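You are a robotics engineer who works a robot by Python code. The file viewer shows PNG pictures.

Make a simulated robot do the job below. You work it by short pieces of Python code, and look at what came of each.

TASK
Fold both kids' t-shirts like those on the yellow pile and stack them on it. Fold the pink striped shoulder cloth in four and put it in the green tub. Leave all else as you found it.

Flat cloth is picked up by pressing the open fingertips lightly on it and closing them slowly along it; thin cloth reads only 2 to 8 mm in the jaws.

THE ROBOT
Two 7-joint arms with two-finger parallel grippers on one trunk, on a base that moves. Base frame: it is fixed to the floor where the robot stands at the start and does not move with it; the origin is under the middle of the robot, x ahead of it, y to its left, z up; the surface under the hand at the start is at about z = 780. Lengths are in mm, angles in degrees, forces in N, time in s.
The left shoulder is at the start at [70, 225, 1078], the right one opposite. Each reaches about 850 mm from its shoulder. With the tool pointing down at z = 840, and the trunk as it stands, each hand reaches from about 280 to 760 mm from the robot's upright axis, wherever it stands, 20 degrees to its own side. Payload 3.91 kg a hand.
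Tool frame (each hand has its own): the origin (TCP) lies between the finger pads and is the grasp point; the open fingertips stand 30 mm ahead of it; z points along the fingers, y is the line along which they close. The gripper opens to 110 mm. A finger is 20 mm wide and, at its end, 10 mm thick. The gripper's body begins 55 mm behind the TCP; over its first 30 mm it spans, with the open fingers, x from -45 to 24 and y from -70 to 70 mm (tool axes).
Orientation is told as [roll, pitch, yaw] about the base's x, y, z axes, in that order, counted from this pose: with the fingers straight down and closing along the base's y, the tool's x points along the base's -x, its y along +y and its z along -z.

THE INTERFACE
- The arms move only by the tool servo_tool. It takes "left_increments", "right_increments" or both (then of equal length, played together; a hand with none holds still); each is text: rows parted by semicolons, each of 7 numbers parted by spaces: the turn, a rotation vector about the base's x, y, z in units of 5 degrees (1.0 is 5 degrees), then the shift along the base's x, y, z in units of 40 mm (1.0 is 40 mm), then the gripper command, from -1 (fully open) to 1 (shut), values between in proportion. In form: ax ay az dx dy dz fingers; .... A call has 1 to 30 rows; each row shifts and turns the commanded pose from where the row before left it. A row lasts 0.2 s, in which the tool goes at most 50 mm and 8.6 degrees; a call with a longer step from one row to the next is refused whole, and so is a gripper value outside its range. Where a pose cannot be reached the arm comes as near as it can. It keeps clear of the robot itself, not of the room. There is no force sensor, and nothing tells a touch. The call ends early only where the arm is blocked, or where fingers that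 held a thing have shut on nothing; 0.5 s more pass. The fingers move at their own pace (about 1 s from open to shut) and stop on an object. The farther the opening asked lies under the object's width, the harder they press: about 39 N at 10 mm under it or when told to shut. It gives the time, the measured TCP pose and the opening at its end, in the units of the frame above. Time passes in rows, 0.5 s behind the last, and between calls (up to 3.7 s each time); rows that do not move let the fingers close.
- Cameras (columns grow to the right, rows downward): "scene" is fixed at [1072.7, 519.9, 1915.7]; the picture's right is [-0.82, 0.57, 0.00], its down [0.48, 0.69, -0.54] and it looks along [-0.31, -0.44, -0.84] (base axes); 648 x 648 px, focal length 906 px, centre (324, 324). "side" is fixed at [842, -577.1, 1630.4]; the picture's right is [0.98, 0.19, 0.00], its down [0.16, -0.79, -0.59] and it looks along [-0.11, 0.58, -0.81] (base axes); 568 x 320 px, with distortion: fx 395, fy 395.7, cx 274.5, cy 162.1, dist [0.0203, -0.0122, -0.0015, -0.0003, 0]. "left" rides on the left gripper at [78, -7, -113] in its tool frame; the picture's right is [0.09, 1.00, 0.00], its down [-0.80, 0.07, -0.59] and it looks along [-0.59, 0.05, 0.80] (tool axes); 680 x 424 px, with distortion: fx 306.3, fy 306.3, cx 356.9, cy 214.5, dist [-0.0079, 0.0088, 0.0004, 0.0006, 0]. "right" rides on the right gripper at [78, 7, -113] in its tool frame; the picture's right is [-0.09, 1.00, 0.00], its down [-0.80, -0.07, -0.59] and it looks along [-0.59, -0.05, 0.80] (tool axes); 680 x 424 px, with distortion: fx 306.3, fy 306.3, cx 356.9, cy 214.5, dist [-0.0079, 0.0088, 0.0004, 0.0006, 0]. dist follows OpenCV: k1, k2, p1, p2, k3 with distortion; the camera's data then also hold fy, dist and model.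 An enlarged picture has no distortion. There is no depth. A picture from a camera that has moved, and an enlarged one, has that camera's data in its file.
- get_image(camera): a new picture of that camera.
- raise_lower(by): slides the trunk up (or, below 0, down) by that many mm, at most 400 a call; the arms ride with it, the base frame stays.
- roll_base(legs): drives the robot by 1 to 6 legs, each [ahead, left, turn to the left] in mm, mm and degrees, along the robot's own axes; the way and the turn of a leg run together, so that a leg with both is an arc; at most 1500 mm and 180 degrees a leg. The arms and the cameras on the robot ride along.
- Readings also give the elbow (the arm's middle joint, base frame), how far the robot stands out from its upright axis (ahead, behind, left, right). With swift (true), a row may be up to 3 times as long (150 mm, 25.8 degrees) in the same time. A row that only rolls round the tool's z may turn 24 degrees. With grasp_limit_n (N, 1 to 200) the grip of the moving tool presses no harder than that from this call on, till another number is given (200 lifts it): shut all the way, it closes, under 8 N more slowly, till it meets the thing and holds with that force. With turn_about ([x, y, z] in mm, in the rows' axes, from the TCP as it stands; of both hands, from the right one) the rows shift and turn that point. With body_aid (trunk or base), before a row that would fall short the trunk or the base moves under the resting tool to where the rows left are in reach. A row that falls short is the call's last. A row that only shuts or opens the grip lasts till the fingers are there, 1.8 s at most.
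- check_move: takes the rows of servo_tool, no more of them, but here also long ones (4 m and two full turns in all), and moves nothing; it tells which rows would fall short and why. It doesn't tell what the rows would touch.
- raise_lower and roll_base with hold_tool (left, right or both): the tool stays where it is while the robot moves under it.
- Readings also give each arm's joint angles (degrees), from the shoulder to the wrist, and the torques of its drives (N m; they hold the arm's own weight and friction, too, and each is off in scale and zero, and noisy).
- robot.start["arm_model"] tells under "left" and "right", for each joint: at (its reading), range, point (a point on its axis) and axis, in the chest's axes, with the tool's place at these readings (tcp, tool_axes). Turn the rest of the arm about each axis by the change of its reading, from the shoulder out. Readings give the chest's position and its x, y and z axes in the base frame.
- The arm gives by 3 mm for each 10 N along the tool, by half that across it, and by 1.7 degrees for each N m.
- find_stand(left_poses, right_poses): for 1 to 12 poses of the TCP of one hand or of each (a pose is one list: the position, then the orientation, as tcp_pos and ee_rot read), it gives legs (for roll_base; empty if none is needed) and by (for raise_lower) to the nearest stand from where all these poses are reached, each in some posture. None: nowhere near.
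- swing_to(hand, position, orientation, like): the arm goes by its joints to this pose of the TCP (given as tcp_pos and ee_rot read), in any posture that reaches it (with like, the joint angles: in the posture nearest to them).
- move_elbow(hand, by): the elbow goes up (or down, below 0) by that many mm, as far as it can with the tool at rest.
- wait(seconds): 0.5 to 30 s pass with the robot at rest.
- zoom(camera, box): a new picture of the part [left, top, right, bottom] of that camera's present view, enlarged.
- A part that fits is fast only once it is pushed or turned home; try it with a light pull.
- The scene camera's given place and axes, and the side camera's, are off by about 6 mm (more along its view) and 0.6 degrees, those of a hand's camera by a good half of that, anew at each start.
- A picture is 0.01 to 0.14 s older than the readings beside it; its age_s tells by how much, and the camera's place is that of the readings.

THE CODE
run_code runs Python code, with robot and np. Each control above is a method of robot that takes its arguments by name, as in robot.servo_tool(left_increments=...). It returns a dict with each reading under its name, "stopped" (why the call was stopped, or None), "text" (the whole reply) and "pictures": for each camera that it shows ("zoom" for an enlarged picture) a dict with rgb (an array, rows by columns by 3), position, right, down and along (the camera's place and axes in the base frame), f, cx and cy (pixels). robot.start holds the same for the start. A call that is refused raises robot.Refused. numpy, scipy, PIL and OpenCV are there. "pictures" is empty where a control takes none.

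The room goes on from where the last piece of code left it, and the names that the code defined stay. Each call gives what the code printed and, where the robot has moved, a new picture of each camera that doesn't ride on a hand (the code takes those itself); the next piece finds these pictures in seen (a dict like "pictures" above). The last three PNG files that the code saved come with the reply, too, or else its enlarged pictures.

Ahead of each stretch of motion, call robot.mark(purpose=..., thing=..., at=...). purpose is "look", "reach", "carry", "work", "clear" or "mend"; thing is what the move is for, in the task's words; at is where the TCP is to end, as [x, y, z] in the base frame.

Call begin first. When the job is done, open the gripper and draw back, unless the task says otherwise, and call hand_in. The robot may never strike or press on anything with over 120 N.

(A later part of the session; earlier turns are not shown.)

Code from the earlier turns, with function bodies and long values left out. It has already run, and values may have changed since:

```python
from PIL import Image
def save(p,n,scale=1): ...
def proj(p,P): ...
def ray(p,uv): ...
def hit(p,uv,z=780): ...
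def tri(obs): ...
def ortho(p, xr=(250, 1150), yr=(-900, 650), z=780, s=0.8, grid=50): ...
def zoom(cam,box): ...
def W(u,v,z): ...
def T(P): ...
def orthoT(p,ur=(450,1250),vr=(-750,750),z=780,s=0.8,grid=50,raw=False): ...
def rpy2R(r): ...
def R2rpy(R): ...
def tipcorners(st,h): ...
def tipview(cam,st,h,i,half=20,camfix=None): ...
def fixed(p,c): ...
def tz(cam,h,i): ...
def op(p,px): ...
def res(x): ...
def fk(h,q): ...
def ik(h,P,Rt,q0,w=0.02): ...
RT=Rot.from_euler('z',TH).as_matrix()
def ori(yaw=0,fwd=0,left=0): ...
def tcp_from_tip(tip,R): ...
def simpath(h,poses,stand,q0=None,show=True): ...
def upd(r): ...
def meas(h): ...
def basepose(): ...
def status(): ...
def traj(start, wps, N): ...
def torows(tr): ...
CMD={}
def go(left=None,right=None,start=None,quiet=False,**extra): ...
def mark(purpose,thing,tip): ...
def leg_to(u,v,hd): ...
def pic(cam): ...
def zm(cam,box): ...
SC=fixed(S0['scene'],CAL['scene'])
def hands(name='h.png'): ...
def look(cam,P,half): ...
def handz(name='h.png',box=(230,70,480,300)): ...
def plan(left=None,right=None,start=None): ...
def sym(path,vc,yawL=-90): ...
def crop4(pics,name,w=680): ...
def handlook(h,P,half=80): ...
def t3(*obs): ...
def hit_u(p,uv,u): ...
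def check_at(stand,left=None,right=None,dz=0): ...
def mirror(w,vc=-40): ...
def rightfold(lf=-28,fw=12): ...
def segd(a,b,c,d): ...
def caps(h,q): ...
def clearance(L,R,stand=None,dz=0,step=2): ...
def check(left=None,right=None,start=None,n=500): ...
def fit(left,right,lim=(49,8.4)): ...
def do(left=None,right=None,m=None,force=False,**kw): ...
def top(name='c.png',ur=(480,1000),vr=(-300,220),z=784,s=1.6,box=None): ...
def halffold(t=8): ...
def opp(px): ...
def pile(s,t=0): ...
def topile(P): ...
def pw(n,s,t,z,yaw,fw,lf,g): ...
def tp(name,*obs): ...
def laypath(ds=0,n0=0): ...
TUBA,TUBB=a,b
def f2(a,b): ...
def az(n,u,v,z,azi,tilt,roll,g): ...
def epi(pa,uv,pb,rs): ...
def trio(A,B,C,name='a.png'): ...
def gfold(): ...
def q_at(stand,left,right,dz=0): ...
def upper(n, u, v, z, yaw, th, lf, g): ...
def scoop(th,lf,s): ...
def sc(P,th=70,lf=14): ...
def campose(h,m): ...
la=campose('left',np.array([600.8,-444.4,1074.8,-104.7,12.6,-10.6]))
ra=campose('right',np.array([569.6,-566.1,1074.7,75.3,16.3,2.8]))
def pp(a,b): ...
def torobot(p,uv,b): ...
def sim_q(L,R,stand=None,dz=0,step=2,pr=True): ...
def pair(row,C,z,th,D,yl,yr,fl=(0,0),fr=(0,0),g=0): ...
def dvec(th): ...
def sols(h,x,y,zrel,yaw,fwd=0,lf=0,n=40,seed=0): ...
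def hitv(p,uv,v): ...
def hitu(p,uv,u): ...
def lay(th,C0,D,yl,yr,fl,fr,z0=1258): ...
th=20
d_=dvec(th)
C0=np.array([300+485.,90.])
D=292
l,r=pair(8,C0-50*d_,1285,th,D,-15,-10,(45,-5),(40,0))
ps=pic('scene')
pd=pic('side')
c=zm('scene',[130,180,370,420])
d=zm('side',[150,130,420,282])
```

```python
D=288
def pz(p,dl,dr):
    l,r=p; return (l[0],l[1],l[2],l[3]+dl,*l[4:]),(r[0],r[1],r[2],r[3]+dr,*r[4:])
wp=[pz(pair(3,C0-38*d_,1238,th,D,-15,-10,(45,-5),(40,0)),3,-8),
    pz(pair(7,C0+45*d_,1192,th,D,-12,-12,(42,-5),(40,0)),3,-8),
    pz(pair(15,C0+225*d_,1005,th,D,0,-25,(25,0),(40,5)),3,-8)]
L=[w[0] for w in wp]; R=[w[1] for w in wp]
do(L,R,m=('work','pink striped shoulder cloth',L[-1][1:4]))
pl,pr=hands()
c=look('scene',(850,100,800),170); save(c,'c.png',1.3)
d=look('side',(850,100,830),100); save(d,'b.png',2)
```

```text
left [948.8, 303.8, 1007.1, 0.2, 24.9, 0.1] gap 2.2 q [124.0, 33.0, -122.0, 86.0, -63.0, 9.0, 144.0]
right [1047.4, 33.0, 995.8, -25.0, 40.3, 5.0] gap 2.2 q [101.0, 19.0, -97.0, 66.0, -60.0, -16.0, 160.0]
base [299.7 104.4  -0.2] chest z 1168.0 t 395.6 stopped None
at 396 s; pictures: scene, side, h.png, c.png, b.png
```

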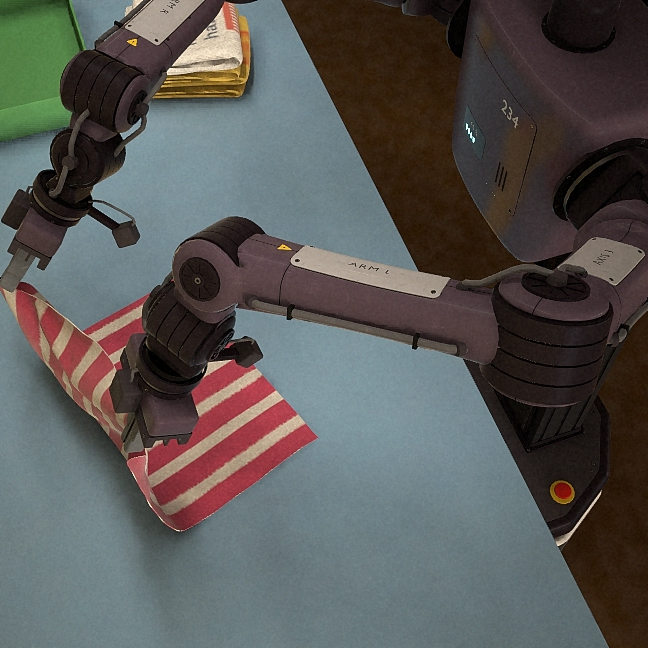

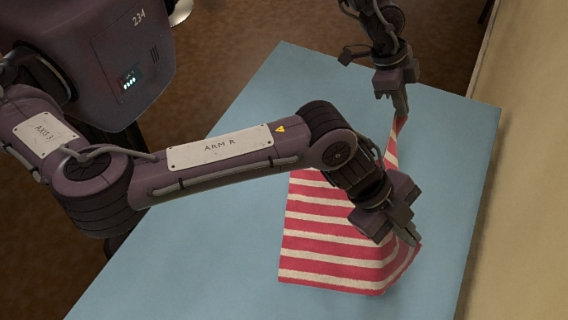

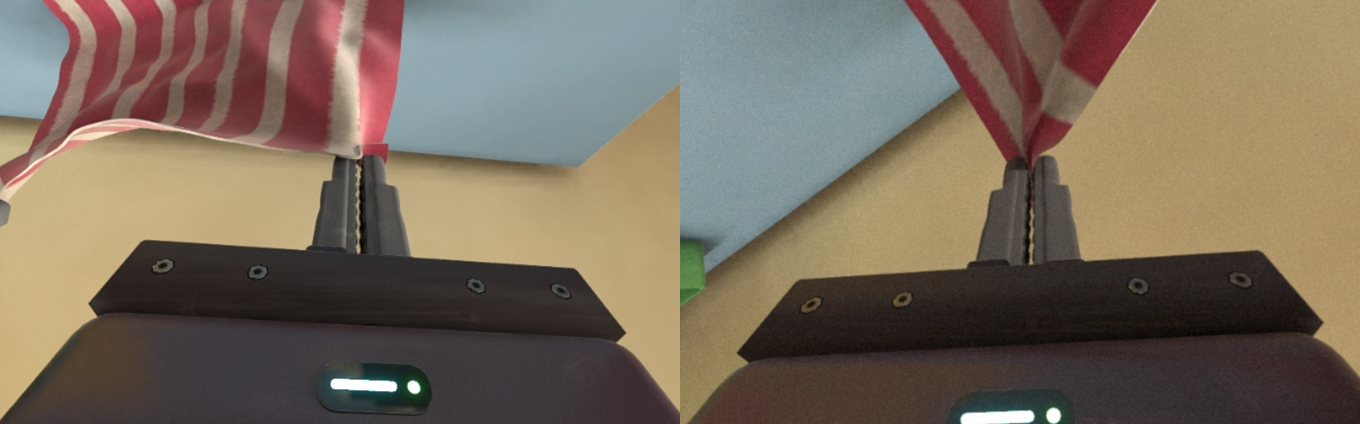

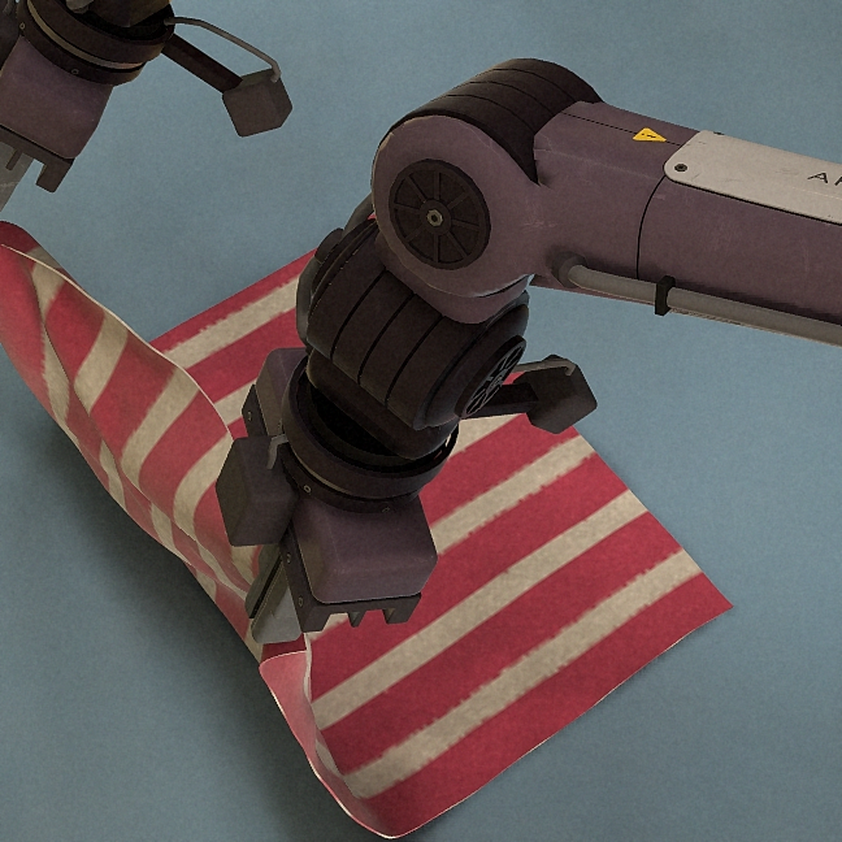

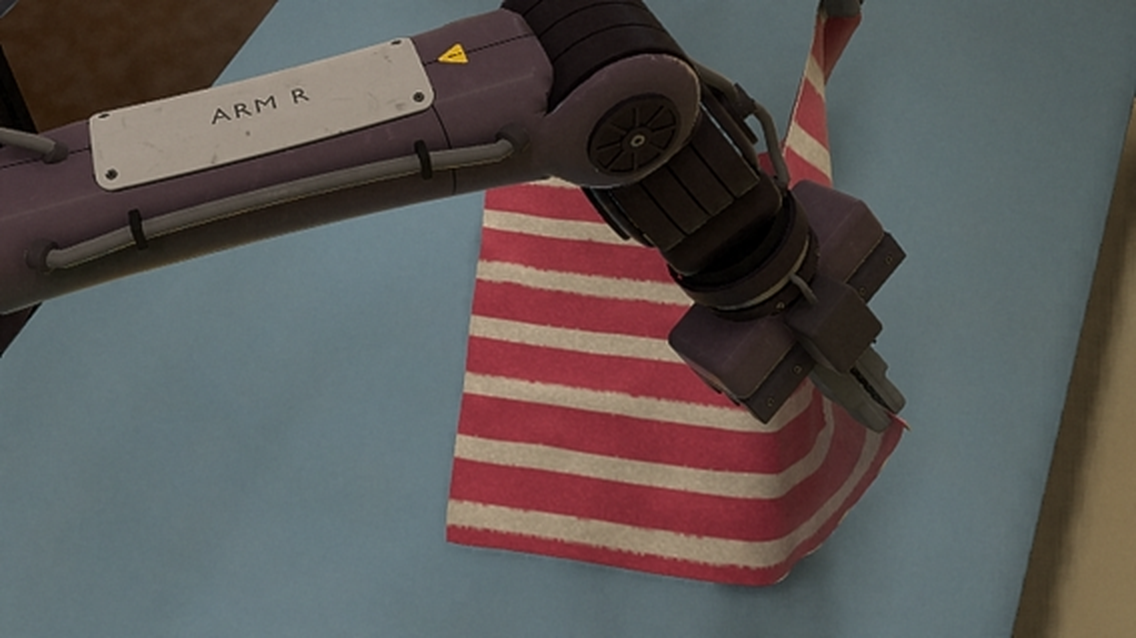

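```python
HT=lambda p,uv,s,z=782: T(hit(p,np.array(uv)/s,z))
A=HT(c,(732,607),1.3); B=HT(d,(447,540),2)
print('left corner',A.round(1),'right corner',B.round(1),np.linalg.norm(A-B))
print('left edge',HT(c,(450,812),1.3).round(1),'right edge',HT(d,(740,583),2).round(1), HT(c,(310,252),1.3).round(1),HT(c,(155,340),1.3).round(1))
print('white1',HT(c,(702,571),1.3).round(1),HT(c,(682,547),1.3).round(1),'white7',HT(d,(448,524),2).round(1),HT(d,(450,498),2).round(1))
print('hem',HT(c,(575,428),1.3).round(1),HT(d,(487,190),2).round(1),HT(d,(468,340),2).round(1))
e=(B-A)[:2]; print(np.degrees(np.arctan2(e[1],e[0]))+90)
```

```text
left corner [716.5 262.4 782. ] right corner [836.  -67.4 782. ] 350.7615831752273
left edge [896.1 326.4 782. ] right edge [1023.3   -6.1  782. ] [883.  -50.6 782. ] [985.5 -18.1 782. ]
white1 [725.1 235.7 782. ] [731.  217.7 782. ] white7 [831.7 -57.1 782. ] [824.7 -40.  782. ]
hem [765.5 123.  782. ] [736.7 206.3 782. ] [782.4  76.2 782. ]
19.921107590473795
at 396 s; pictures: none, as the robot has not moved
```

```python
e_=(B-A)[:2]/np.linalg.norm(e); d_=np.array([-e_[1],e_[0]]); A2=A[:2].copy(); B2=B[:2].copy()
def cp(n,s,t,z,yaw,fw,lf,g):  # s along the stripes from the hem, t from the left edge
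    p=A2+s*d_+t*e_; return (n,p[0],p[1],z,yaw,fw,lf,g)
toc=lambda P:np.array([(np.asarray(P)[:2]-A2)@d_,(np.asarray(P)[:2]-A2)@e_]).round(1)
print(toc(CMD['left']),toc(CMD['right']))
L=[cp(5,125,35,935,3,15,0,0),cp(9,55,34,862,3,8,0,0),cp(12,27,34,818,3,5,0,0)]
R=[cp(5,128,324,928,-27,38,10,0),cp(9,60,325,858,-28,36,14,0),cp(12,32,326,818,-30,35,16,0)]
do(L,R,m=('work','pink striped shoulder cloth',L[-1][1:4]))
pl,pr=hands()
c=look('scene',(850,100,800),170); save(c,'c.png',1.3)
d=look('side',(850,100,800),90); save(d,'b.png',2)
```

```text
[230.5  41.1] [230.9 329.1]
left [754.8, 240.4, 817.8, 3.1, 5.0, 0.2] gap 2.2 q [105.0, 34.0, -119.0, 110.0, -65.0, -0.0, 166.0]
right [859.6, -32.4, 817.8, -29.8, 35.2, 15.9] gap 2.2 q [78.0, 55.0, -99.0, 111.0, -36.0, -29.0, 160.0]
base [299.7 104.4  -0.2] chest z 1169.3 t 399.1 stopped None
at 399 s; pictures: scene, side, h.png, c.png, b.png
```

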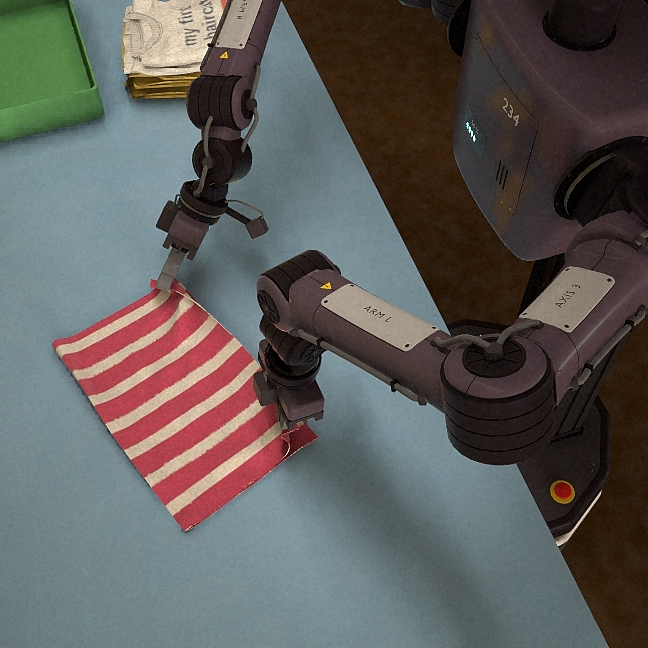

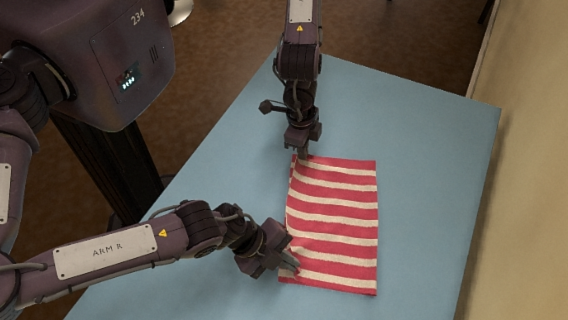

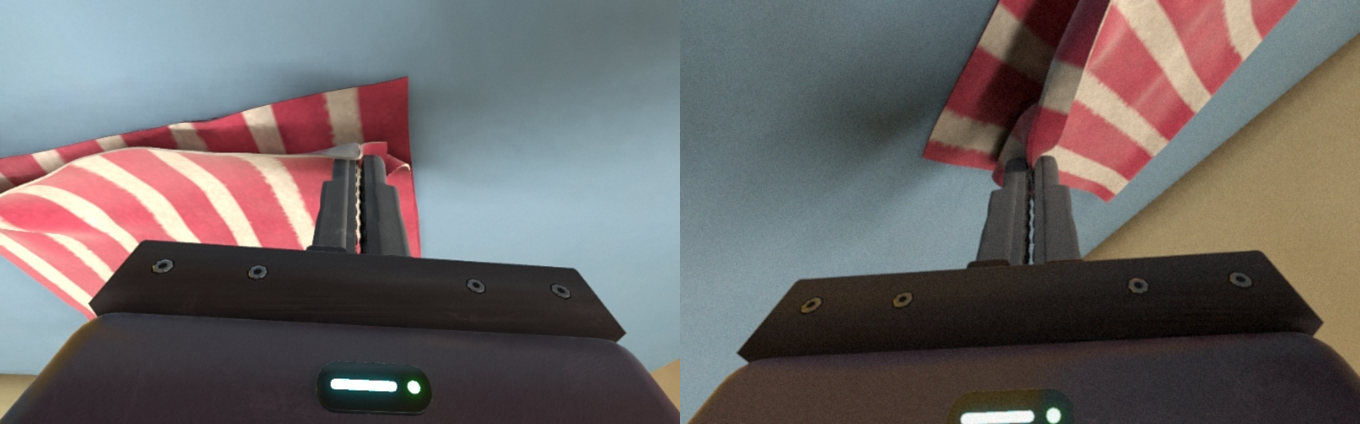

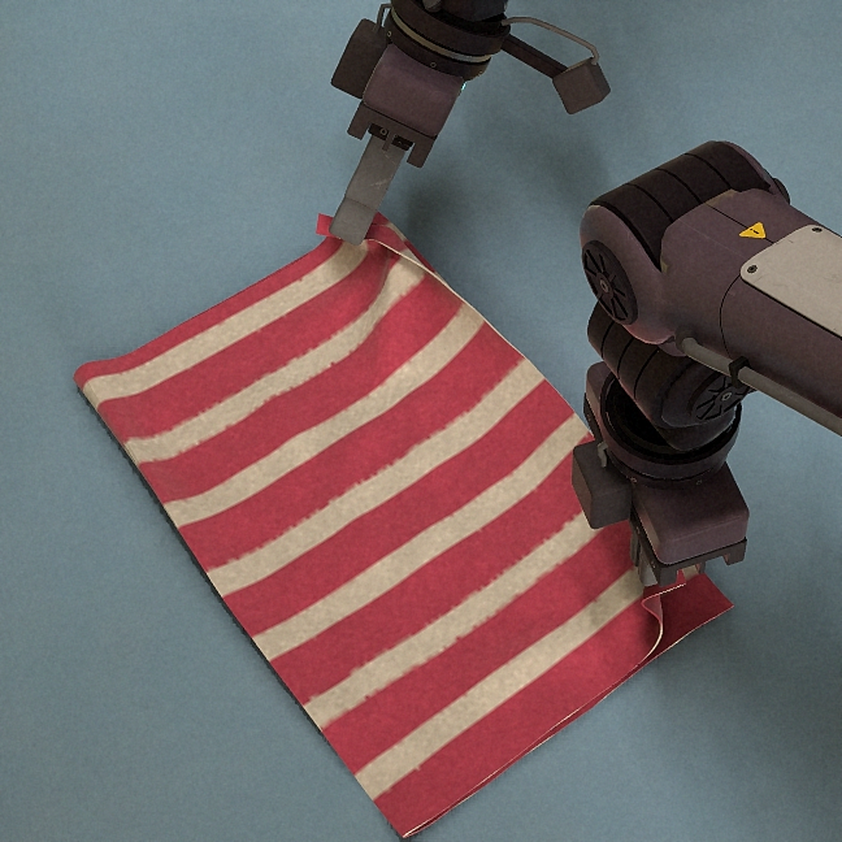

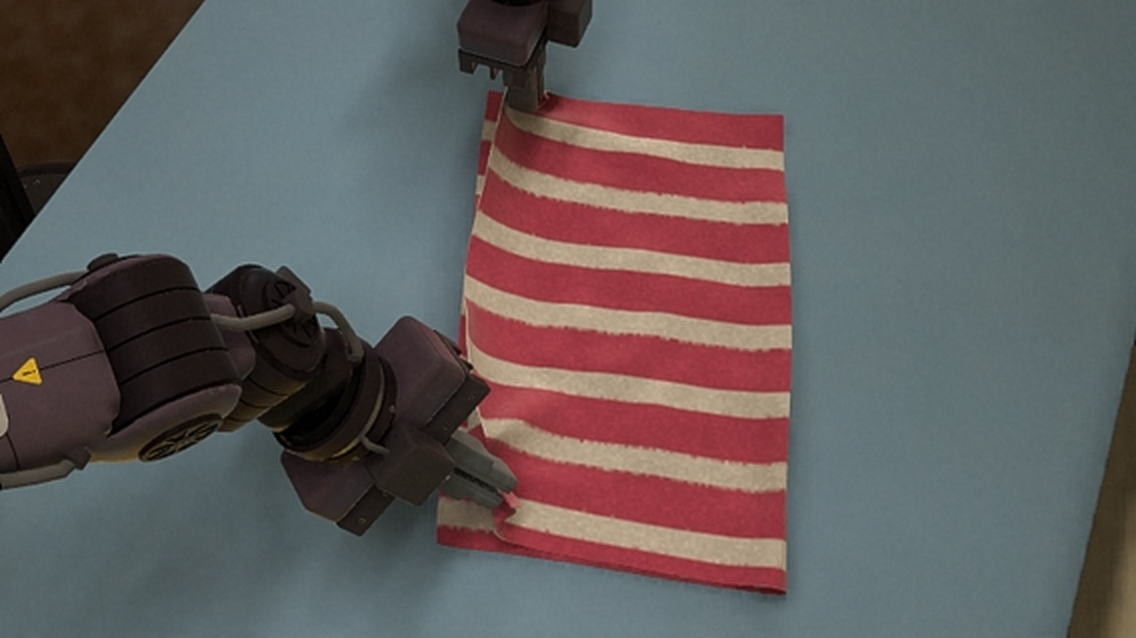

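```python
print('fold',toc(HT(c,(403,836),1.3,785)),toc(HT(c,(76,380),1.3,790)),toc(HT(d,(786,594),2,785)),toc(HT(d,(783,116),2,785)))
print('hem',toc(HT(c,(732,607),1.3)),toc(HT(d,(438,543),2)),toc(HT(pl,(408,76),1)),toc(HT(pr,(243,157),1)))
for uc,ud in [((545,376),(466,305)),((528,358),(464,285)) ]:
    pass
X=t3((c,np.array((545,376))/1.3),(d,np.array((465,272))/2)); print(toc(X))
X=t3((c,np.array((528,358))/1.3),(d,np.array((463,298))/2)); print(toc(X))
X=t3((c,np.array((483,318))/1.3),(d,np.array((468,340))/2)); print(toc(X))
a=zm('left',[200,40,480,215]); b=zm('right',[200,60,480,235])
Image.fromarray(np.hstack([a['rgb'],b['rgb']]).astype(np.uint8)).save('h.png')
c2=look('scene',(860,-32,810),40); save(c2,'c.png',1.2)
d2=look('side',(860,-32,810),27); save(d2,'b.png',1.5)
```

```text
fold [217.7   4.6] [209.3 354.8] [210.2 358.9] [219.6   2.3]
hem [0. 0.] [  0.6 351.3] [-1.3  1.3] [ -0. 351.]
[774.7  98.  806.5] [0.1, 0.1]
[ -1.3 174.4]
[780.8  81.2 803.5] [0.7, 0.7]
[ -1.3 192.3]
[798.9  50.9 811.6] [0.7, 0.7]
[  5.4 226.9]
at 399 s; pictures: h.png, c.png, b.png
```

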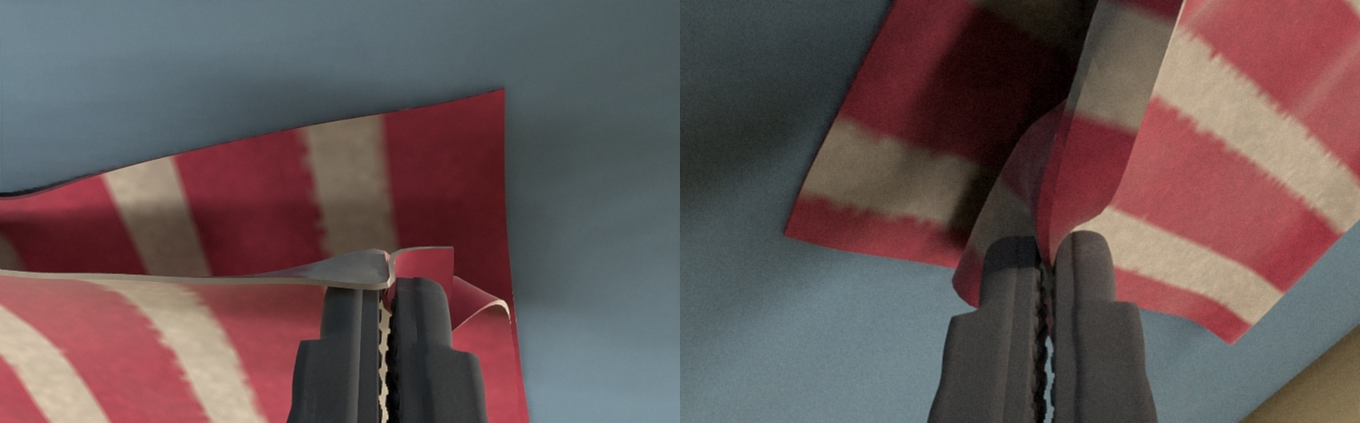

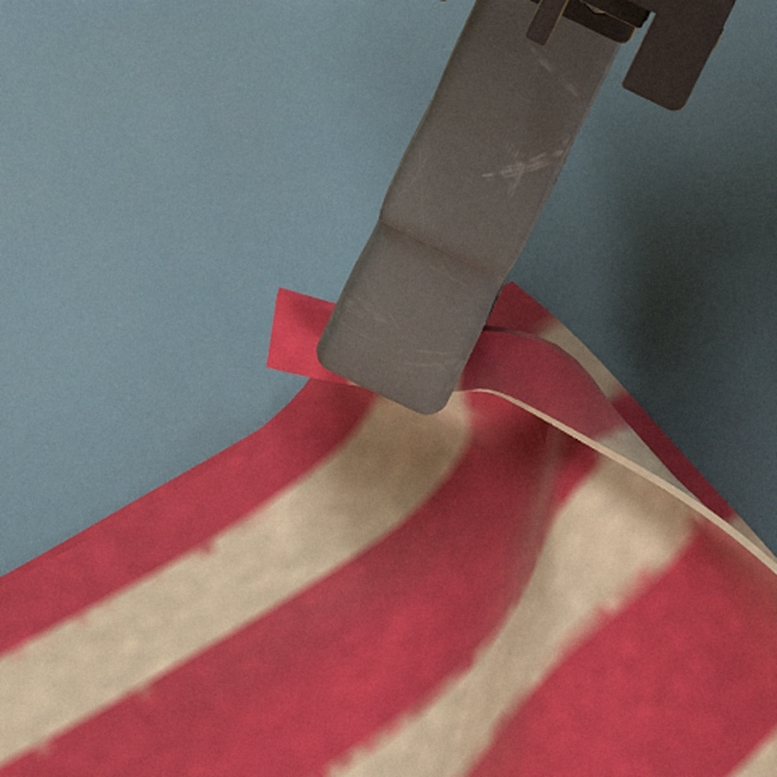

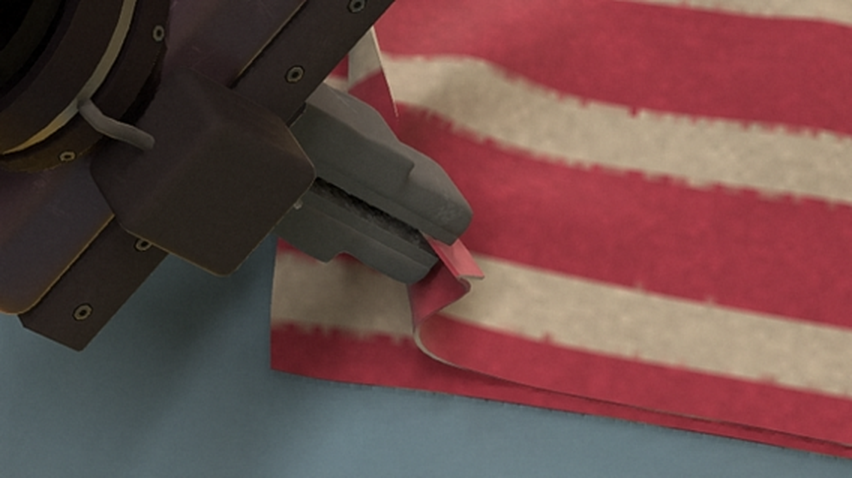

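```python
L=[cp(3,18,32,797,3,4,0,0),cp(5,18,32,797,3,4,0,24),cp(6,17,32,797,3,4,0,24),cp(9,-14,22,799,0,4,0,24),cp(12,-15,10,860,-15,4,0,34)]
R=[cp(3,14,330,800,-31,35,16,0),cp(5,13,330,800,-31,35,16,24),cp(6,11,331,800,-31,35,16,24),cp(9,-30,341,797,-30,35,16,24),cp(12,-42,335,860,-18,27,12,34)]
do(L,R,m=('clear','pink striped shoulder cloth',L[-1][1:4]))
pl,pr=hands()
c=top('c.png',ur=(660,1100),vr=(-120,380),s=1.8)
d=look('side',(850,100,800),90); save(d,'b.png',2)
```

```text
left [707.8, 248.2, 859.5, -14.8, 4.2, -0.3] gap 34.2 q [109.0, 41.0, -115.0, 122.0, -71.0, 2.0, 154.0]
right [792.7, -66.3, 859.4, -18.0, 26.9, 12.0] gap 33.8 q [87.0, 63.0, -97.0, 123.0, -57.0, -23.0, 161.0]
base [299.7 104.4  -0.2] chest z 1169.2 t 402.2 stopped None
at 402 s; pictures: scene, side, h.png, c.png, b.png
```

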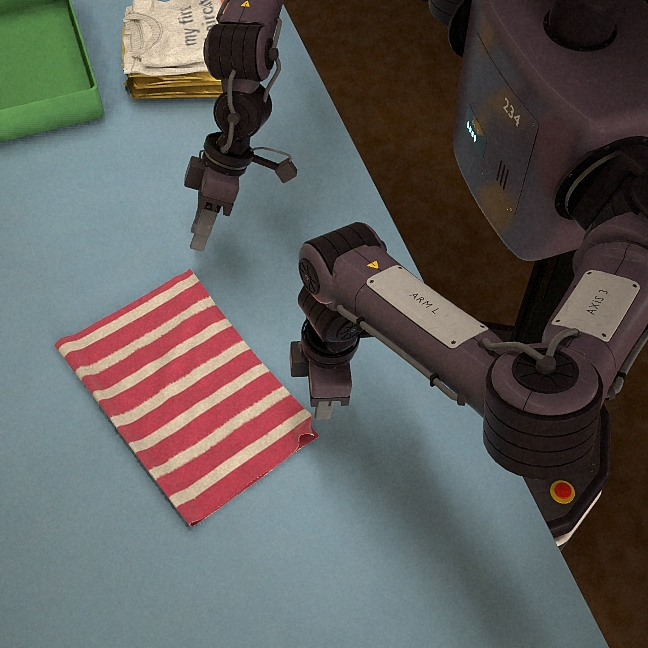

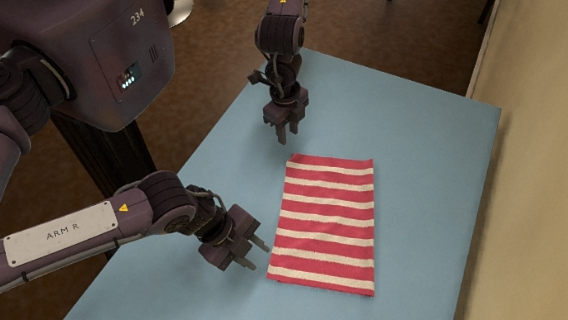

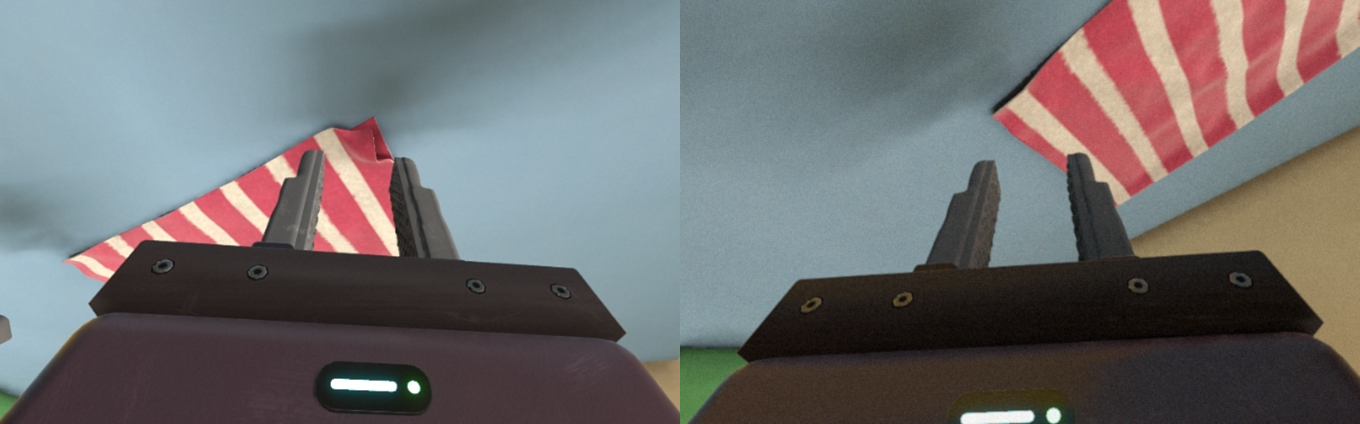

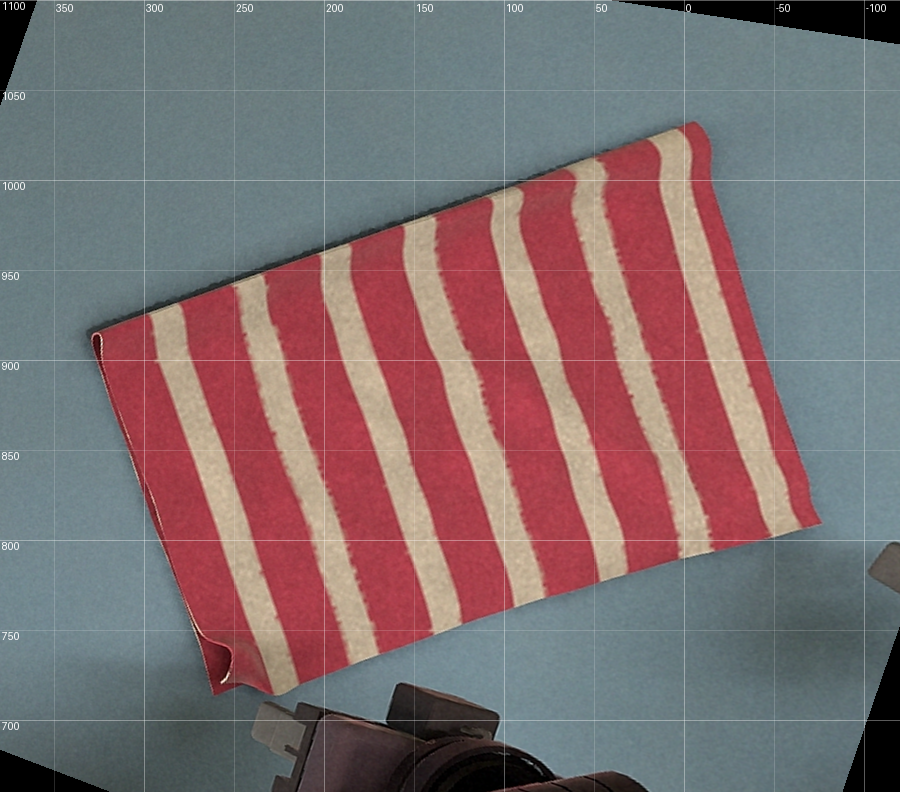

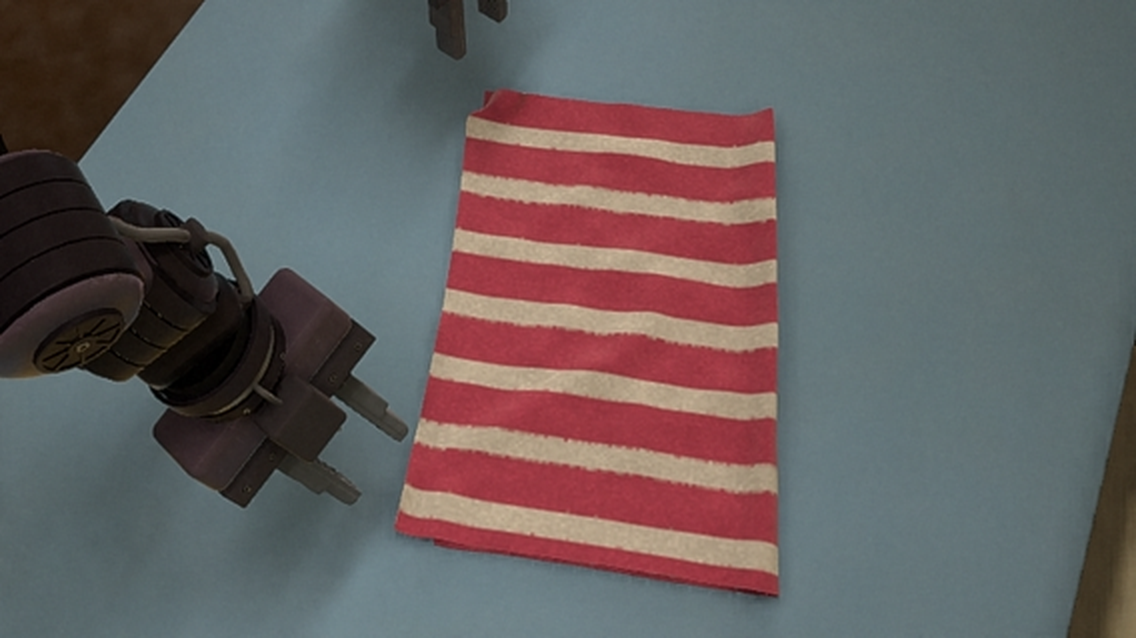

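```python
a=zm('left',[290,85,430,172]); b=zm('right',[280,30,440,130])
Image.fromarray(np.hstack([a['rgb'],b['rgb']]).astype(np.uint8)).save('h.png')
c2=look('scene',(730,250,790),30); save(c2,'c.png',1.2)
d2=look('side',(830,-60,785),27); save(d2,'b.png',1.5)
for P in [(808,-76),(768,78),(714,228),(714,261),(915,332),(1032,-5),(985,125)]: print(P,toc(P))
```

```text
(808, -76) [-29.3 349.3]
(768, 78) [-14.4 190.9]
(714, 228) [-14.   31.5]
(714, 261) [-2.8  0.5]
(915, 332) [210.4   2.2]
(1032, -5) [205.5 358.9]
(985, 125) [205.6 220.7]
at 402 s; pictures: h.png, c.png, b.png
```

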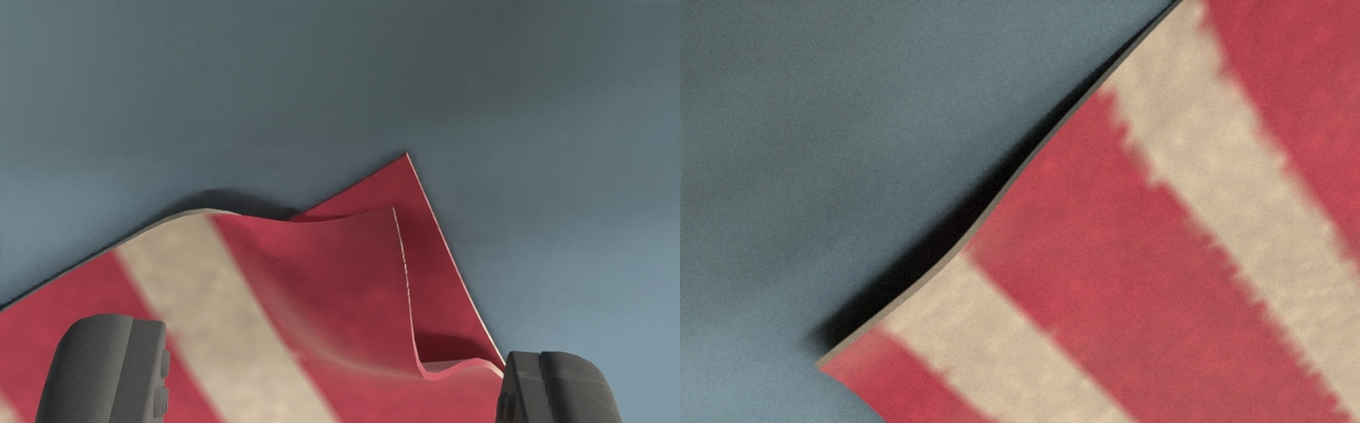

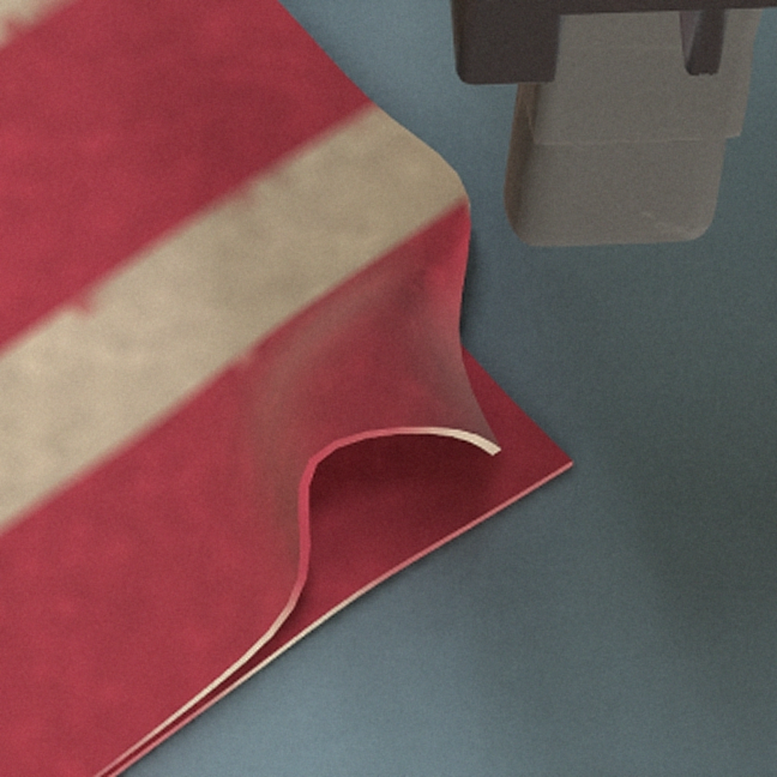

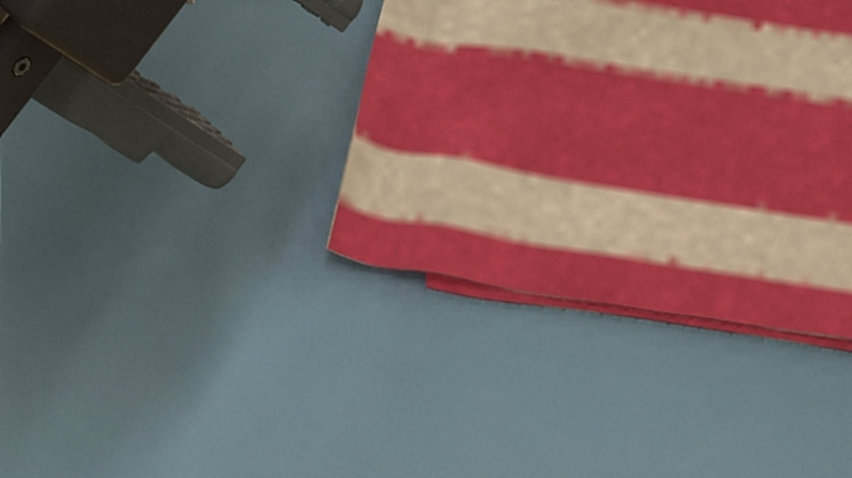

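```python
print(T(hit(SC,(280,0),780)).round())
found=[]
for k,v in list(globals().items()):
    vs=[(k,v)] if isinstance(v,dict) and 'rgb' in v else ([(k+'.'+str(a_),b_) for a_,b_ in v.items() if isinstance(b_,dict) and 'rgb' in b_] if isinstance(v,dict) else [])
    for n,p in vs:
        try:
            H,Wd=p['rgb'].shape[:2]; ok=[]
            for P in [(474,-900,780),(474,-1100,780),(1190,-900,780),(1190,-1100,780),(1140,-778,845),(868,-778,845),(1140,-448,845),(868,-448,845)]:
                uv=proj(p,W(*P)); ok.append(int(0<uv[0]<Wd and 0<uv[1]<H))
            if sum(ok)>=2: found.append((n,p)); print(n,T(p['position']).round(),ok)
        except Exception as ex: pass
for n,p in robot.start['pictures'].items():
    print(n,T(p['position']).round())
```

```text
[ 478. -653.  780.]
p [ 506. -642. 1194.] [0, 0, 0, 0, 0, 0, 1, 1]
TUBA [ 845. -392. 1039.] [1, 1, 1, 1, 1, 1, 0, 1]
TUBB [ 655. -704. 1034.] [0, 0, 0, 0, 0, 0, 1, 1]
la [ 584. -346. 1198.] [1, 1, 1, 1, 1, 1, 0, 0]
ra [ 506. -642. 1194.] [0, 0, 0, 0, 0, 0, 1, 1]
scene [ 896.  786. 1916.]
right [ 431.  -63. 1068.]
left [ 330.  314. 1105.]
side [ 965. -333. 1630.]
at 402 s; pictures: none, as the robot has not moved
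```

```python
save(TUBA,'a.png',1.6); save(la,'b.png',1.6)
orthoT([TUBA],(820,1200),(-830,-400),785,2).save('c.png')
```

```text
at 402 s; pictures: a.png, b.png, c.png
```

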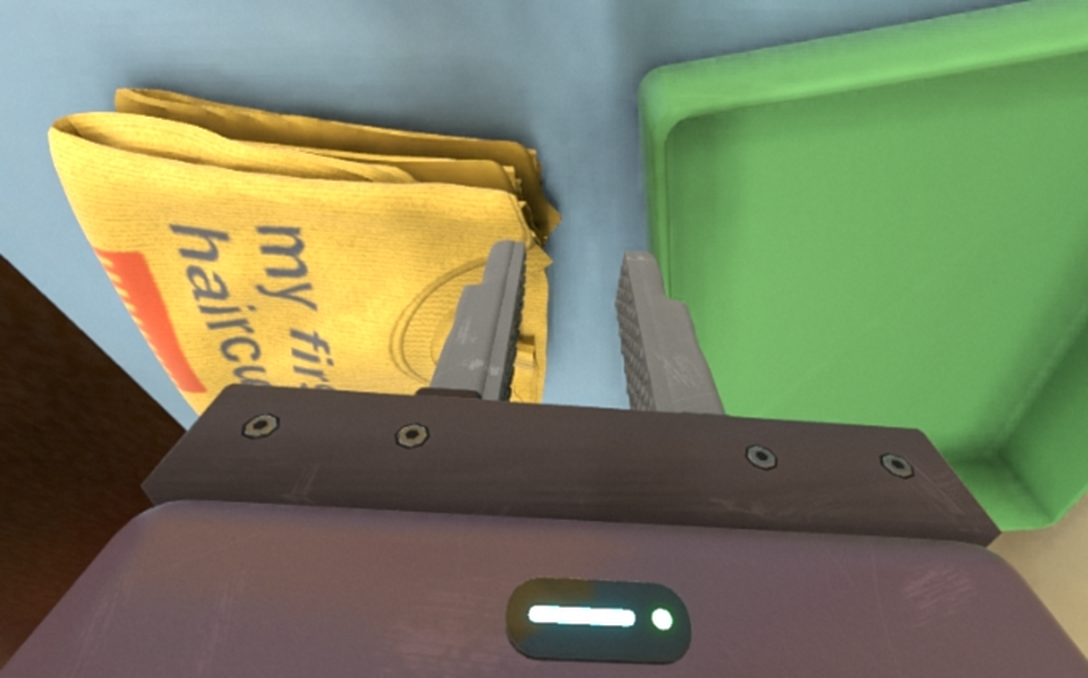

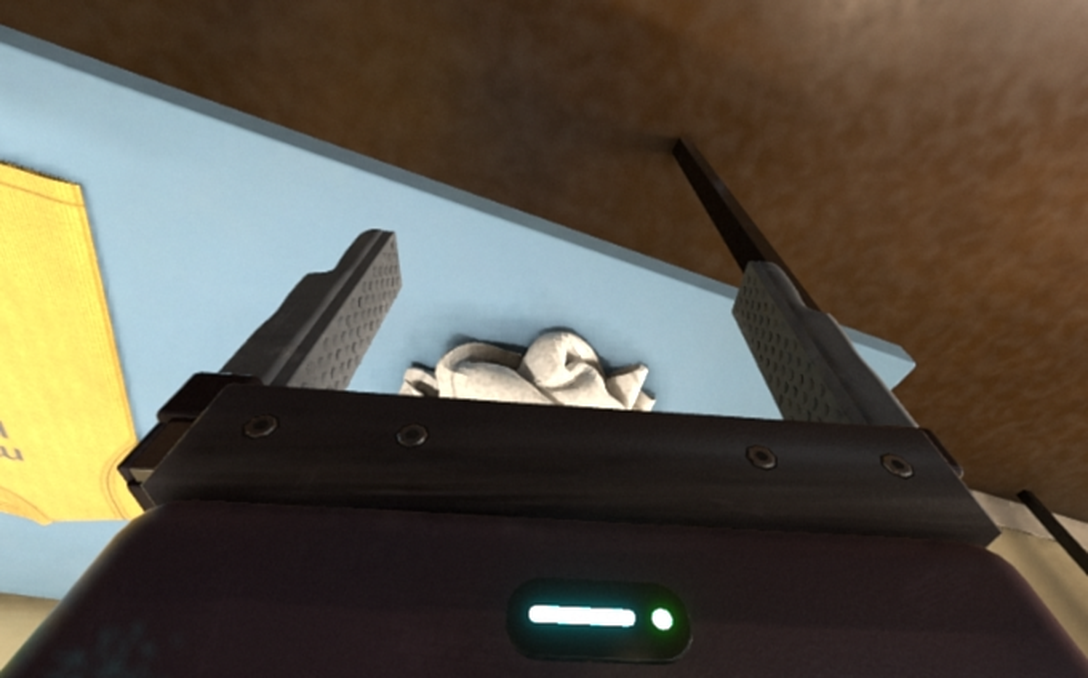

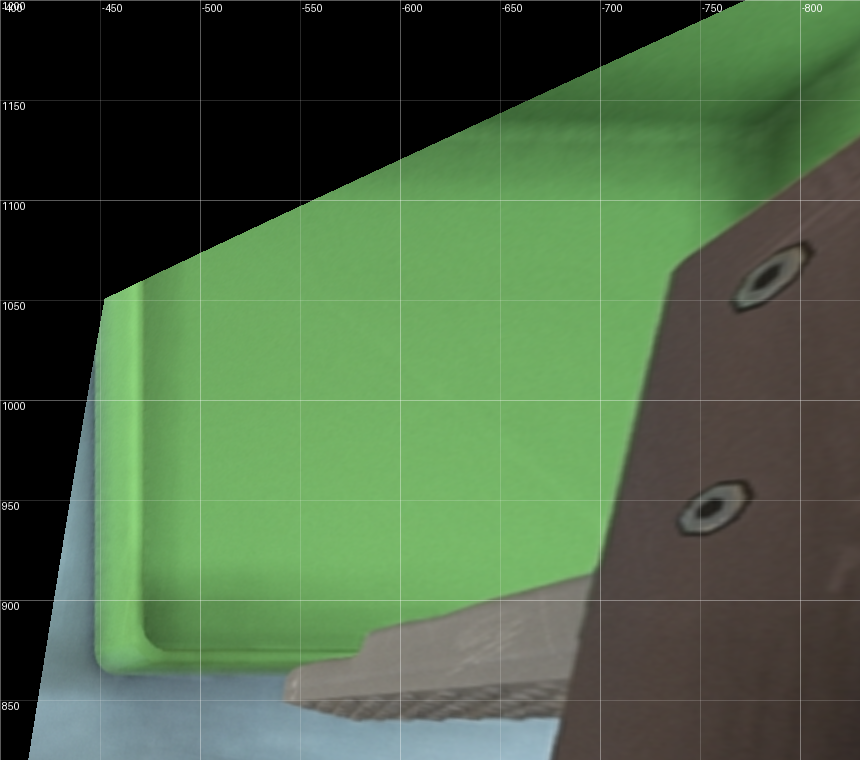

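```python
print(T(la['position']),RT.T@np.array(la['along']))
print(HT(la,(915,362),1.6,780),HT(la,(680,145),1.6,0))
M=Image.new('RGB',(1360,848))
for i,p_ in enumerate([ra,TUBB]+[q for n,q in found if n in('p','la')]):
    print(T(p_['position']).round(),(RT.T@np.array(p_['along'])).round(2)); M.paste(Image.fromarray(p_['rgb'].astype(np.uint8)),((i%2)*680,(i//2)*424))
M.save('a.png')
for k,v in list(globals().items()):
    if isinstance(v,dict) and 'rgb' in v and 'position' in v and T(v['position'])[2]<1500: print(k,T(v['position']).round(),(RT.T@np.array(v['along'])).round(2))
```

```text
[ 584.45329786 -345.85759318 1197.8862676 ] [ 0.06430216 -0.72444195 -0.68638351]
[ 1203.63614546 -1068.91168791   780.        ] [1094.80664435 -980.99329473    0.        ]
[ 506. -642. 1194.] [ 0.41  0.59 -0.69]
[ 655. -704. 1034.] [ 0.21  0.61 -0.76]
[ 506. -642. 1194.] [ 0.41  0.59 -0.69]
[ 584. -346. 1198.] [ 0.06 -0.72 -0.69]
PL [ 330.  314. 1105.] [ 0.56  0.21 -0.81]
PR [ 431.  -63. 1068.] [ 0.58  0.1  -0.81]
a [623. 262. 994.] [ 0.64 -0.11 -0.76]
zr [ 431.  -63. 1068.] [ 0.58  0.1  -0.81]
zl [ 330.  314. 1105.] [ 0.56  0.21 -0.81]
b [670. -59. 953.] [ 0.86 -0.09 -0.5 ]
TUBA [ 845. -392. 1039.] [-0.11 -0.64 -0.76]
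TUBB [ 655. -704. 1034.] [ 0.21  0.61 -0.76]
H2 [742. 159. 895.] [ 0.06 -0.85  0.52]
la [ 584. -346. 1198.] [ 0.06 -0.72 -0.69]
ra [ 506. -642. 1194.] [ 0.41  0.59 -0.69]
pl [623. 262. 994.] [ 0.64 -0.11 -0.76]
pr [670. -59. 953.] [ 0.86 -0.09 -0.5 ]
p_ [ 584. -346. 1198.] [ 0.06 -0.72 -0.69]
at 402 s; pictures: a.png
```

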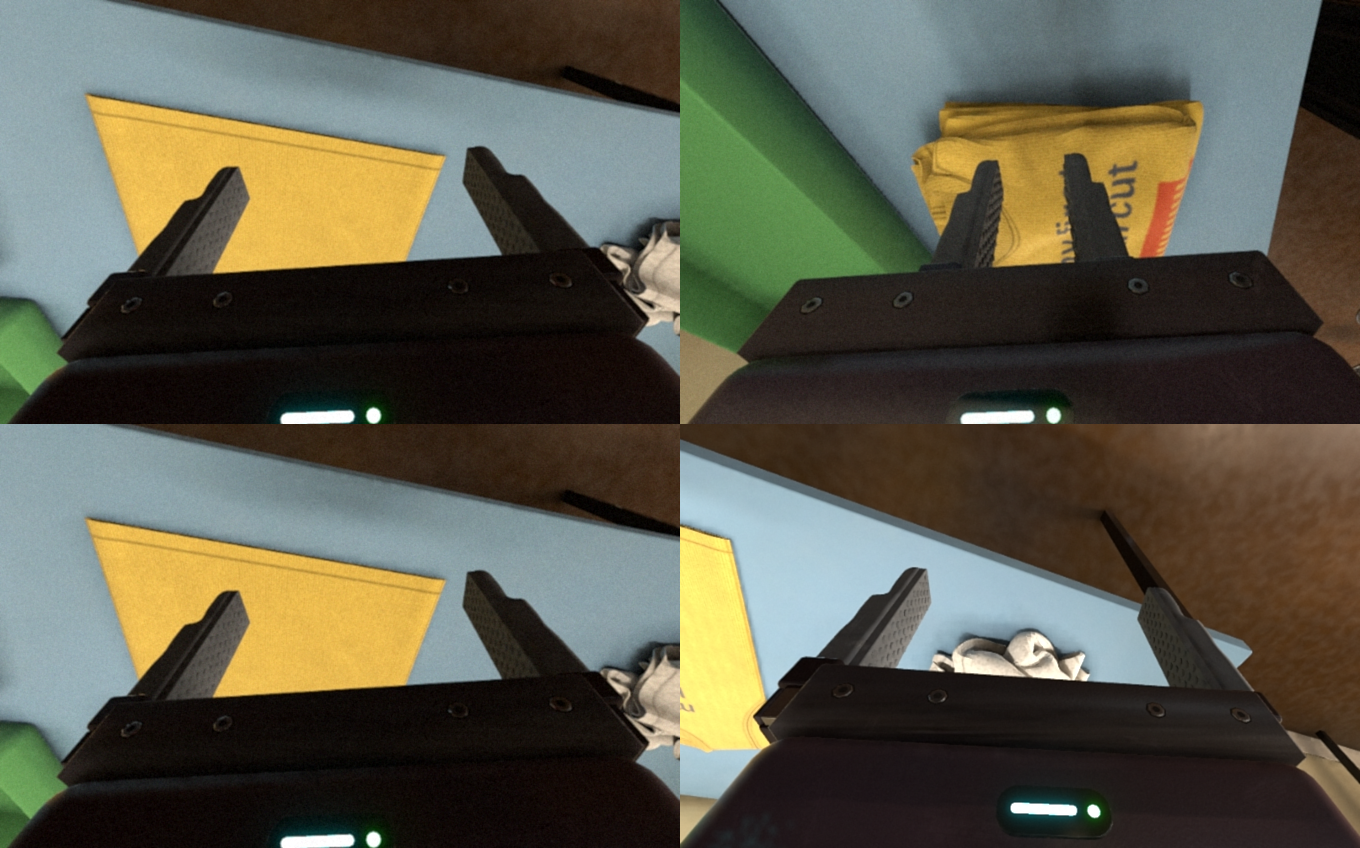

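```python
print(toc((762,94.5)),toc((972,156)))
R=[cp(5,-5,235,845,5,10,5,40),cp(8,13,178,808,20,1,1,40),cp(11,14,176.5,781,20,0,0,40),cp(12,14,176.5,780,20,0,0,40)]
L=[cp(5,35,20,835,-48,2,-4,10),cp(9,58,20,800,-70,0,-6,3),cp(12,52,19,788,-70,0,-6,3),cp(17,-20,4,786,-70,0,-6,3),cp(20,-22,0,830,-80,0,-5,15)]
L2,R2=fit(L,R); clearance(L2,R2)
k,_=plan(L2,R2); print(robot.check_move(**k)['text'][:300])
```

```text
[-14.4 173.4] [204.  187.1]
arm clearance [185, 152, 109, 71, 47, 48, 48, 53, 61, 63, 66]
every row is in reach
at 402 s; pictures: scene, side
```

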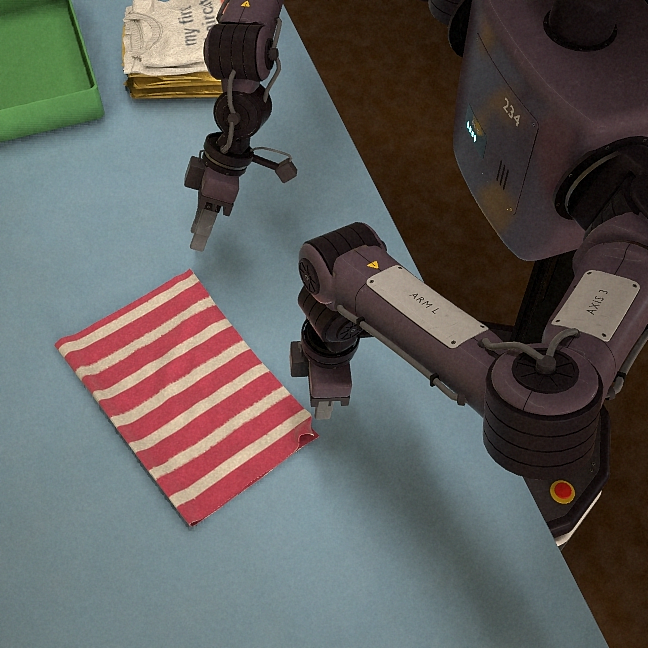

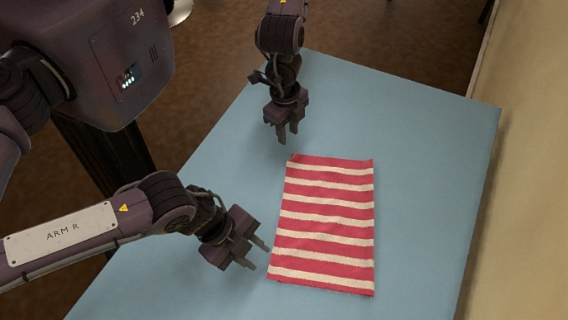

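```python
Lx=[cp(8,90,60,860,-110,0,-4,30),cp(16,183,175,815,-160,4,0,40),cp(19,183,177.5,780,-160,4,0,40)]
Lx2,Rx2=fit(Lx,[R[-1]]); k,_=plan(Lx2,Rx2); tx=robot.check_move(**k)['text']; print(tx[:400]); clearance(Lx2,Rx2)
if 'every row' in tx:
    do(L,R,m=('work','pink striped shoulder cloth',L[-1][1:4]))
    pl,pr=hands()
    c2=look('scene',(760,180,790),60); save(c2,'c.png',1.2)
```

```text
Traceback (most recent call last):
  File "code137", line 2, in <module>
    Lx2,Rx2=fit(Lx,[R[-1]]); k,_=plan(Lx2,Rx2); tx=robot.check_move(**k)['text']; print(tx[:400]); clearance(Lx2,Rx2)
                                                   ~~~~~~~~~~~~~~~~^^^^^
Refused: the rows must be a list of 1 to 30 entries
at 402 s; pictures: none, as the robot has not moved
```

```python
Lx=[cp(9,90,60,860,-85,0,-4,30),cp(20,183,175,815,-158,4,0,40),cp(23,183,177.5,780,-160,4,0,40)]
Lx2,Rx2=fit(Lx,[R[-1]]); print(Lx2[-1][0]); k,_=plan(Lx2,Rx2); tx=robot.check_move(**k)['text']; print(tx[:400]); clearance(Lx2,Rx2)
if 'every row' in tx:
    do(L,R,m=('work','pink striped shoulder cloth',L[-1][1:4]))
    pl,pr=hands()
    c2=look('scene',(760,180,790),60); save(c2,'c.png',1.2)
```

```text
25
every row is in reach
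arm clearance [185, 164, 136, 108, 85, 68, 57, 40, 25, 14, 3, -4, -12]
left [697.2, 256.6, 829.6, -79.7, 0.1, -5.2] gap 15.2 q [112.0, 43.0, -125.0, 121.0, -60.0, 5.0, 84.0]
right [791.8, 103.2, 782.3, 20.1, -0.1, -0.1] gap 38.7 q [91.0, 8.0, -109.0, 78.0, -71.0, 5.0, 141.0]
base [299.7 104.4  -0.2] chest z 1168.0 t 406.6 stopped None
at 407 s; pictures: scene, side, h.png, c.png
```

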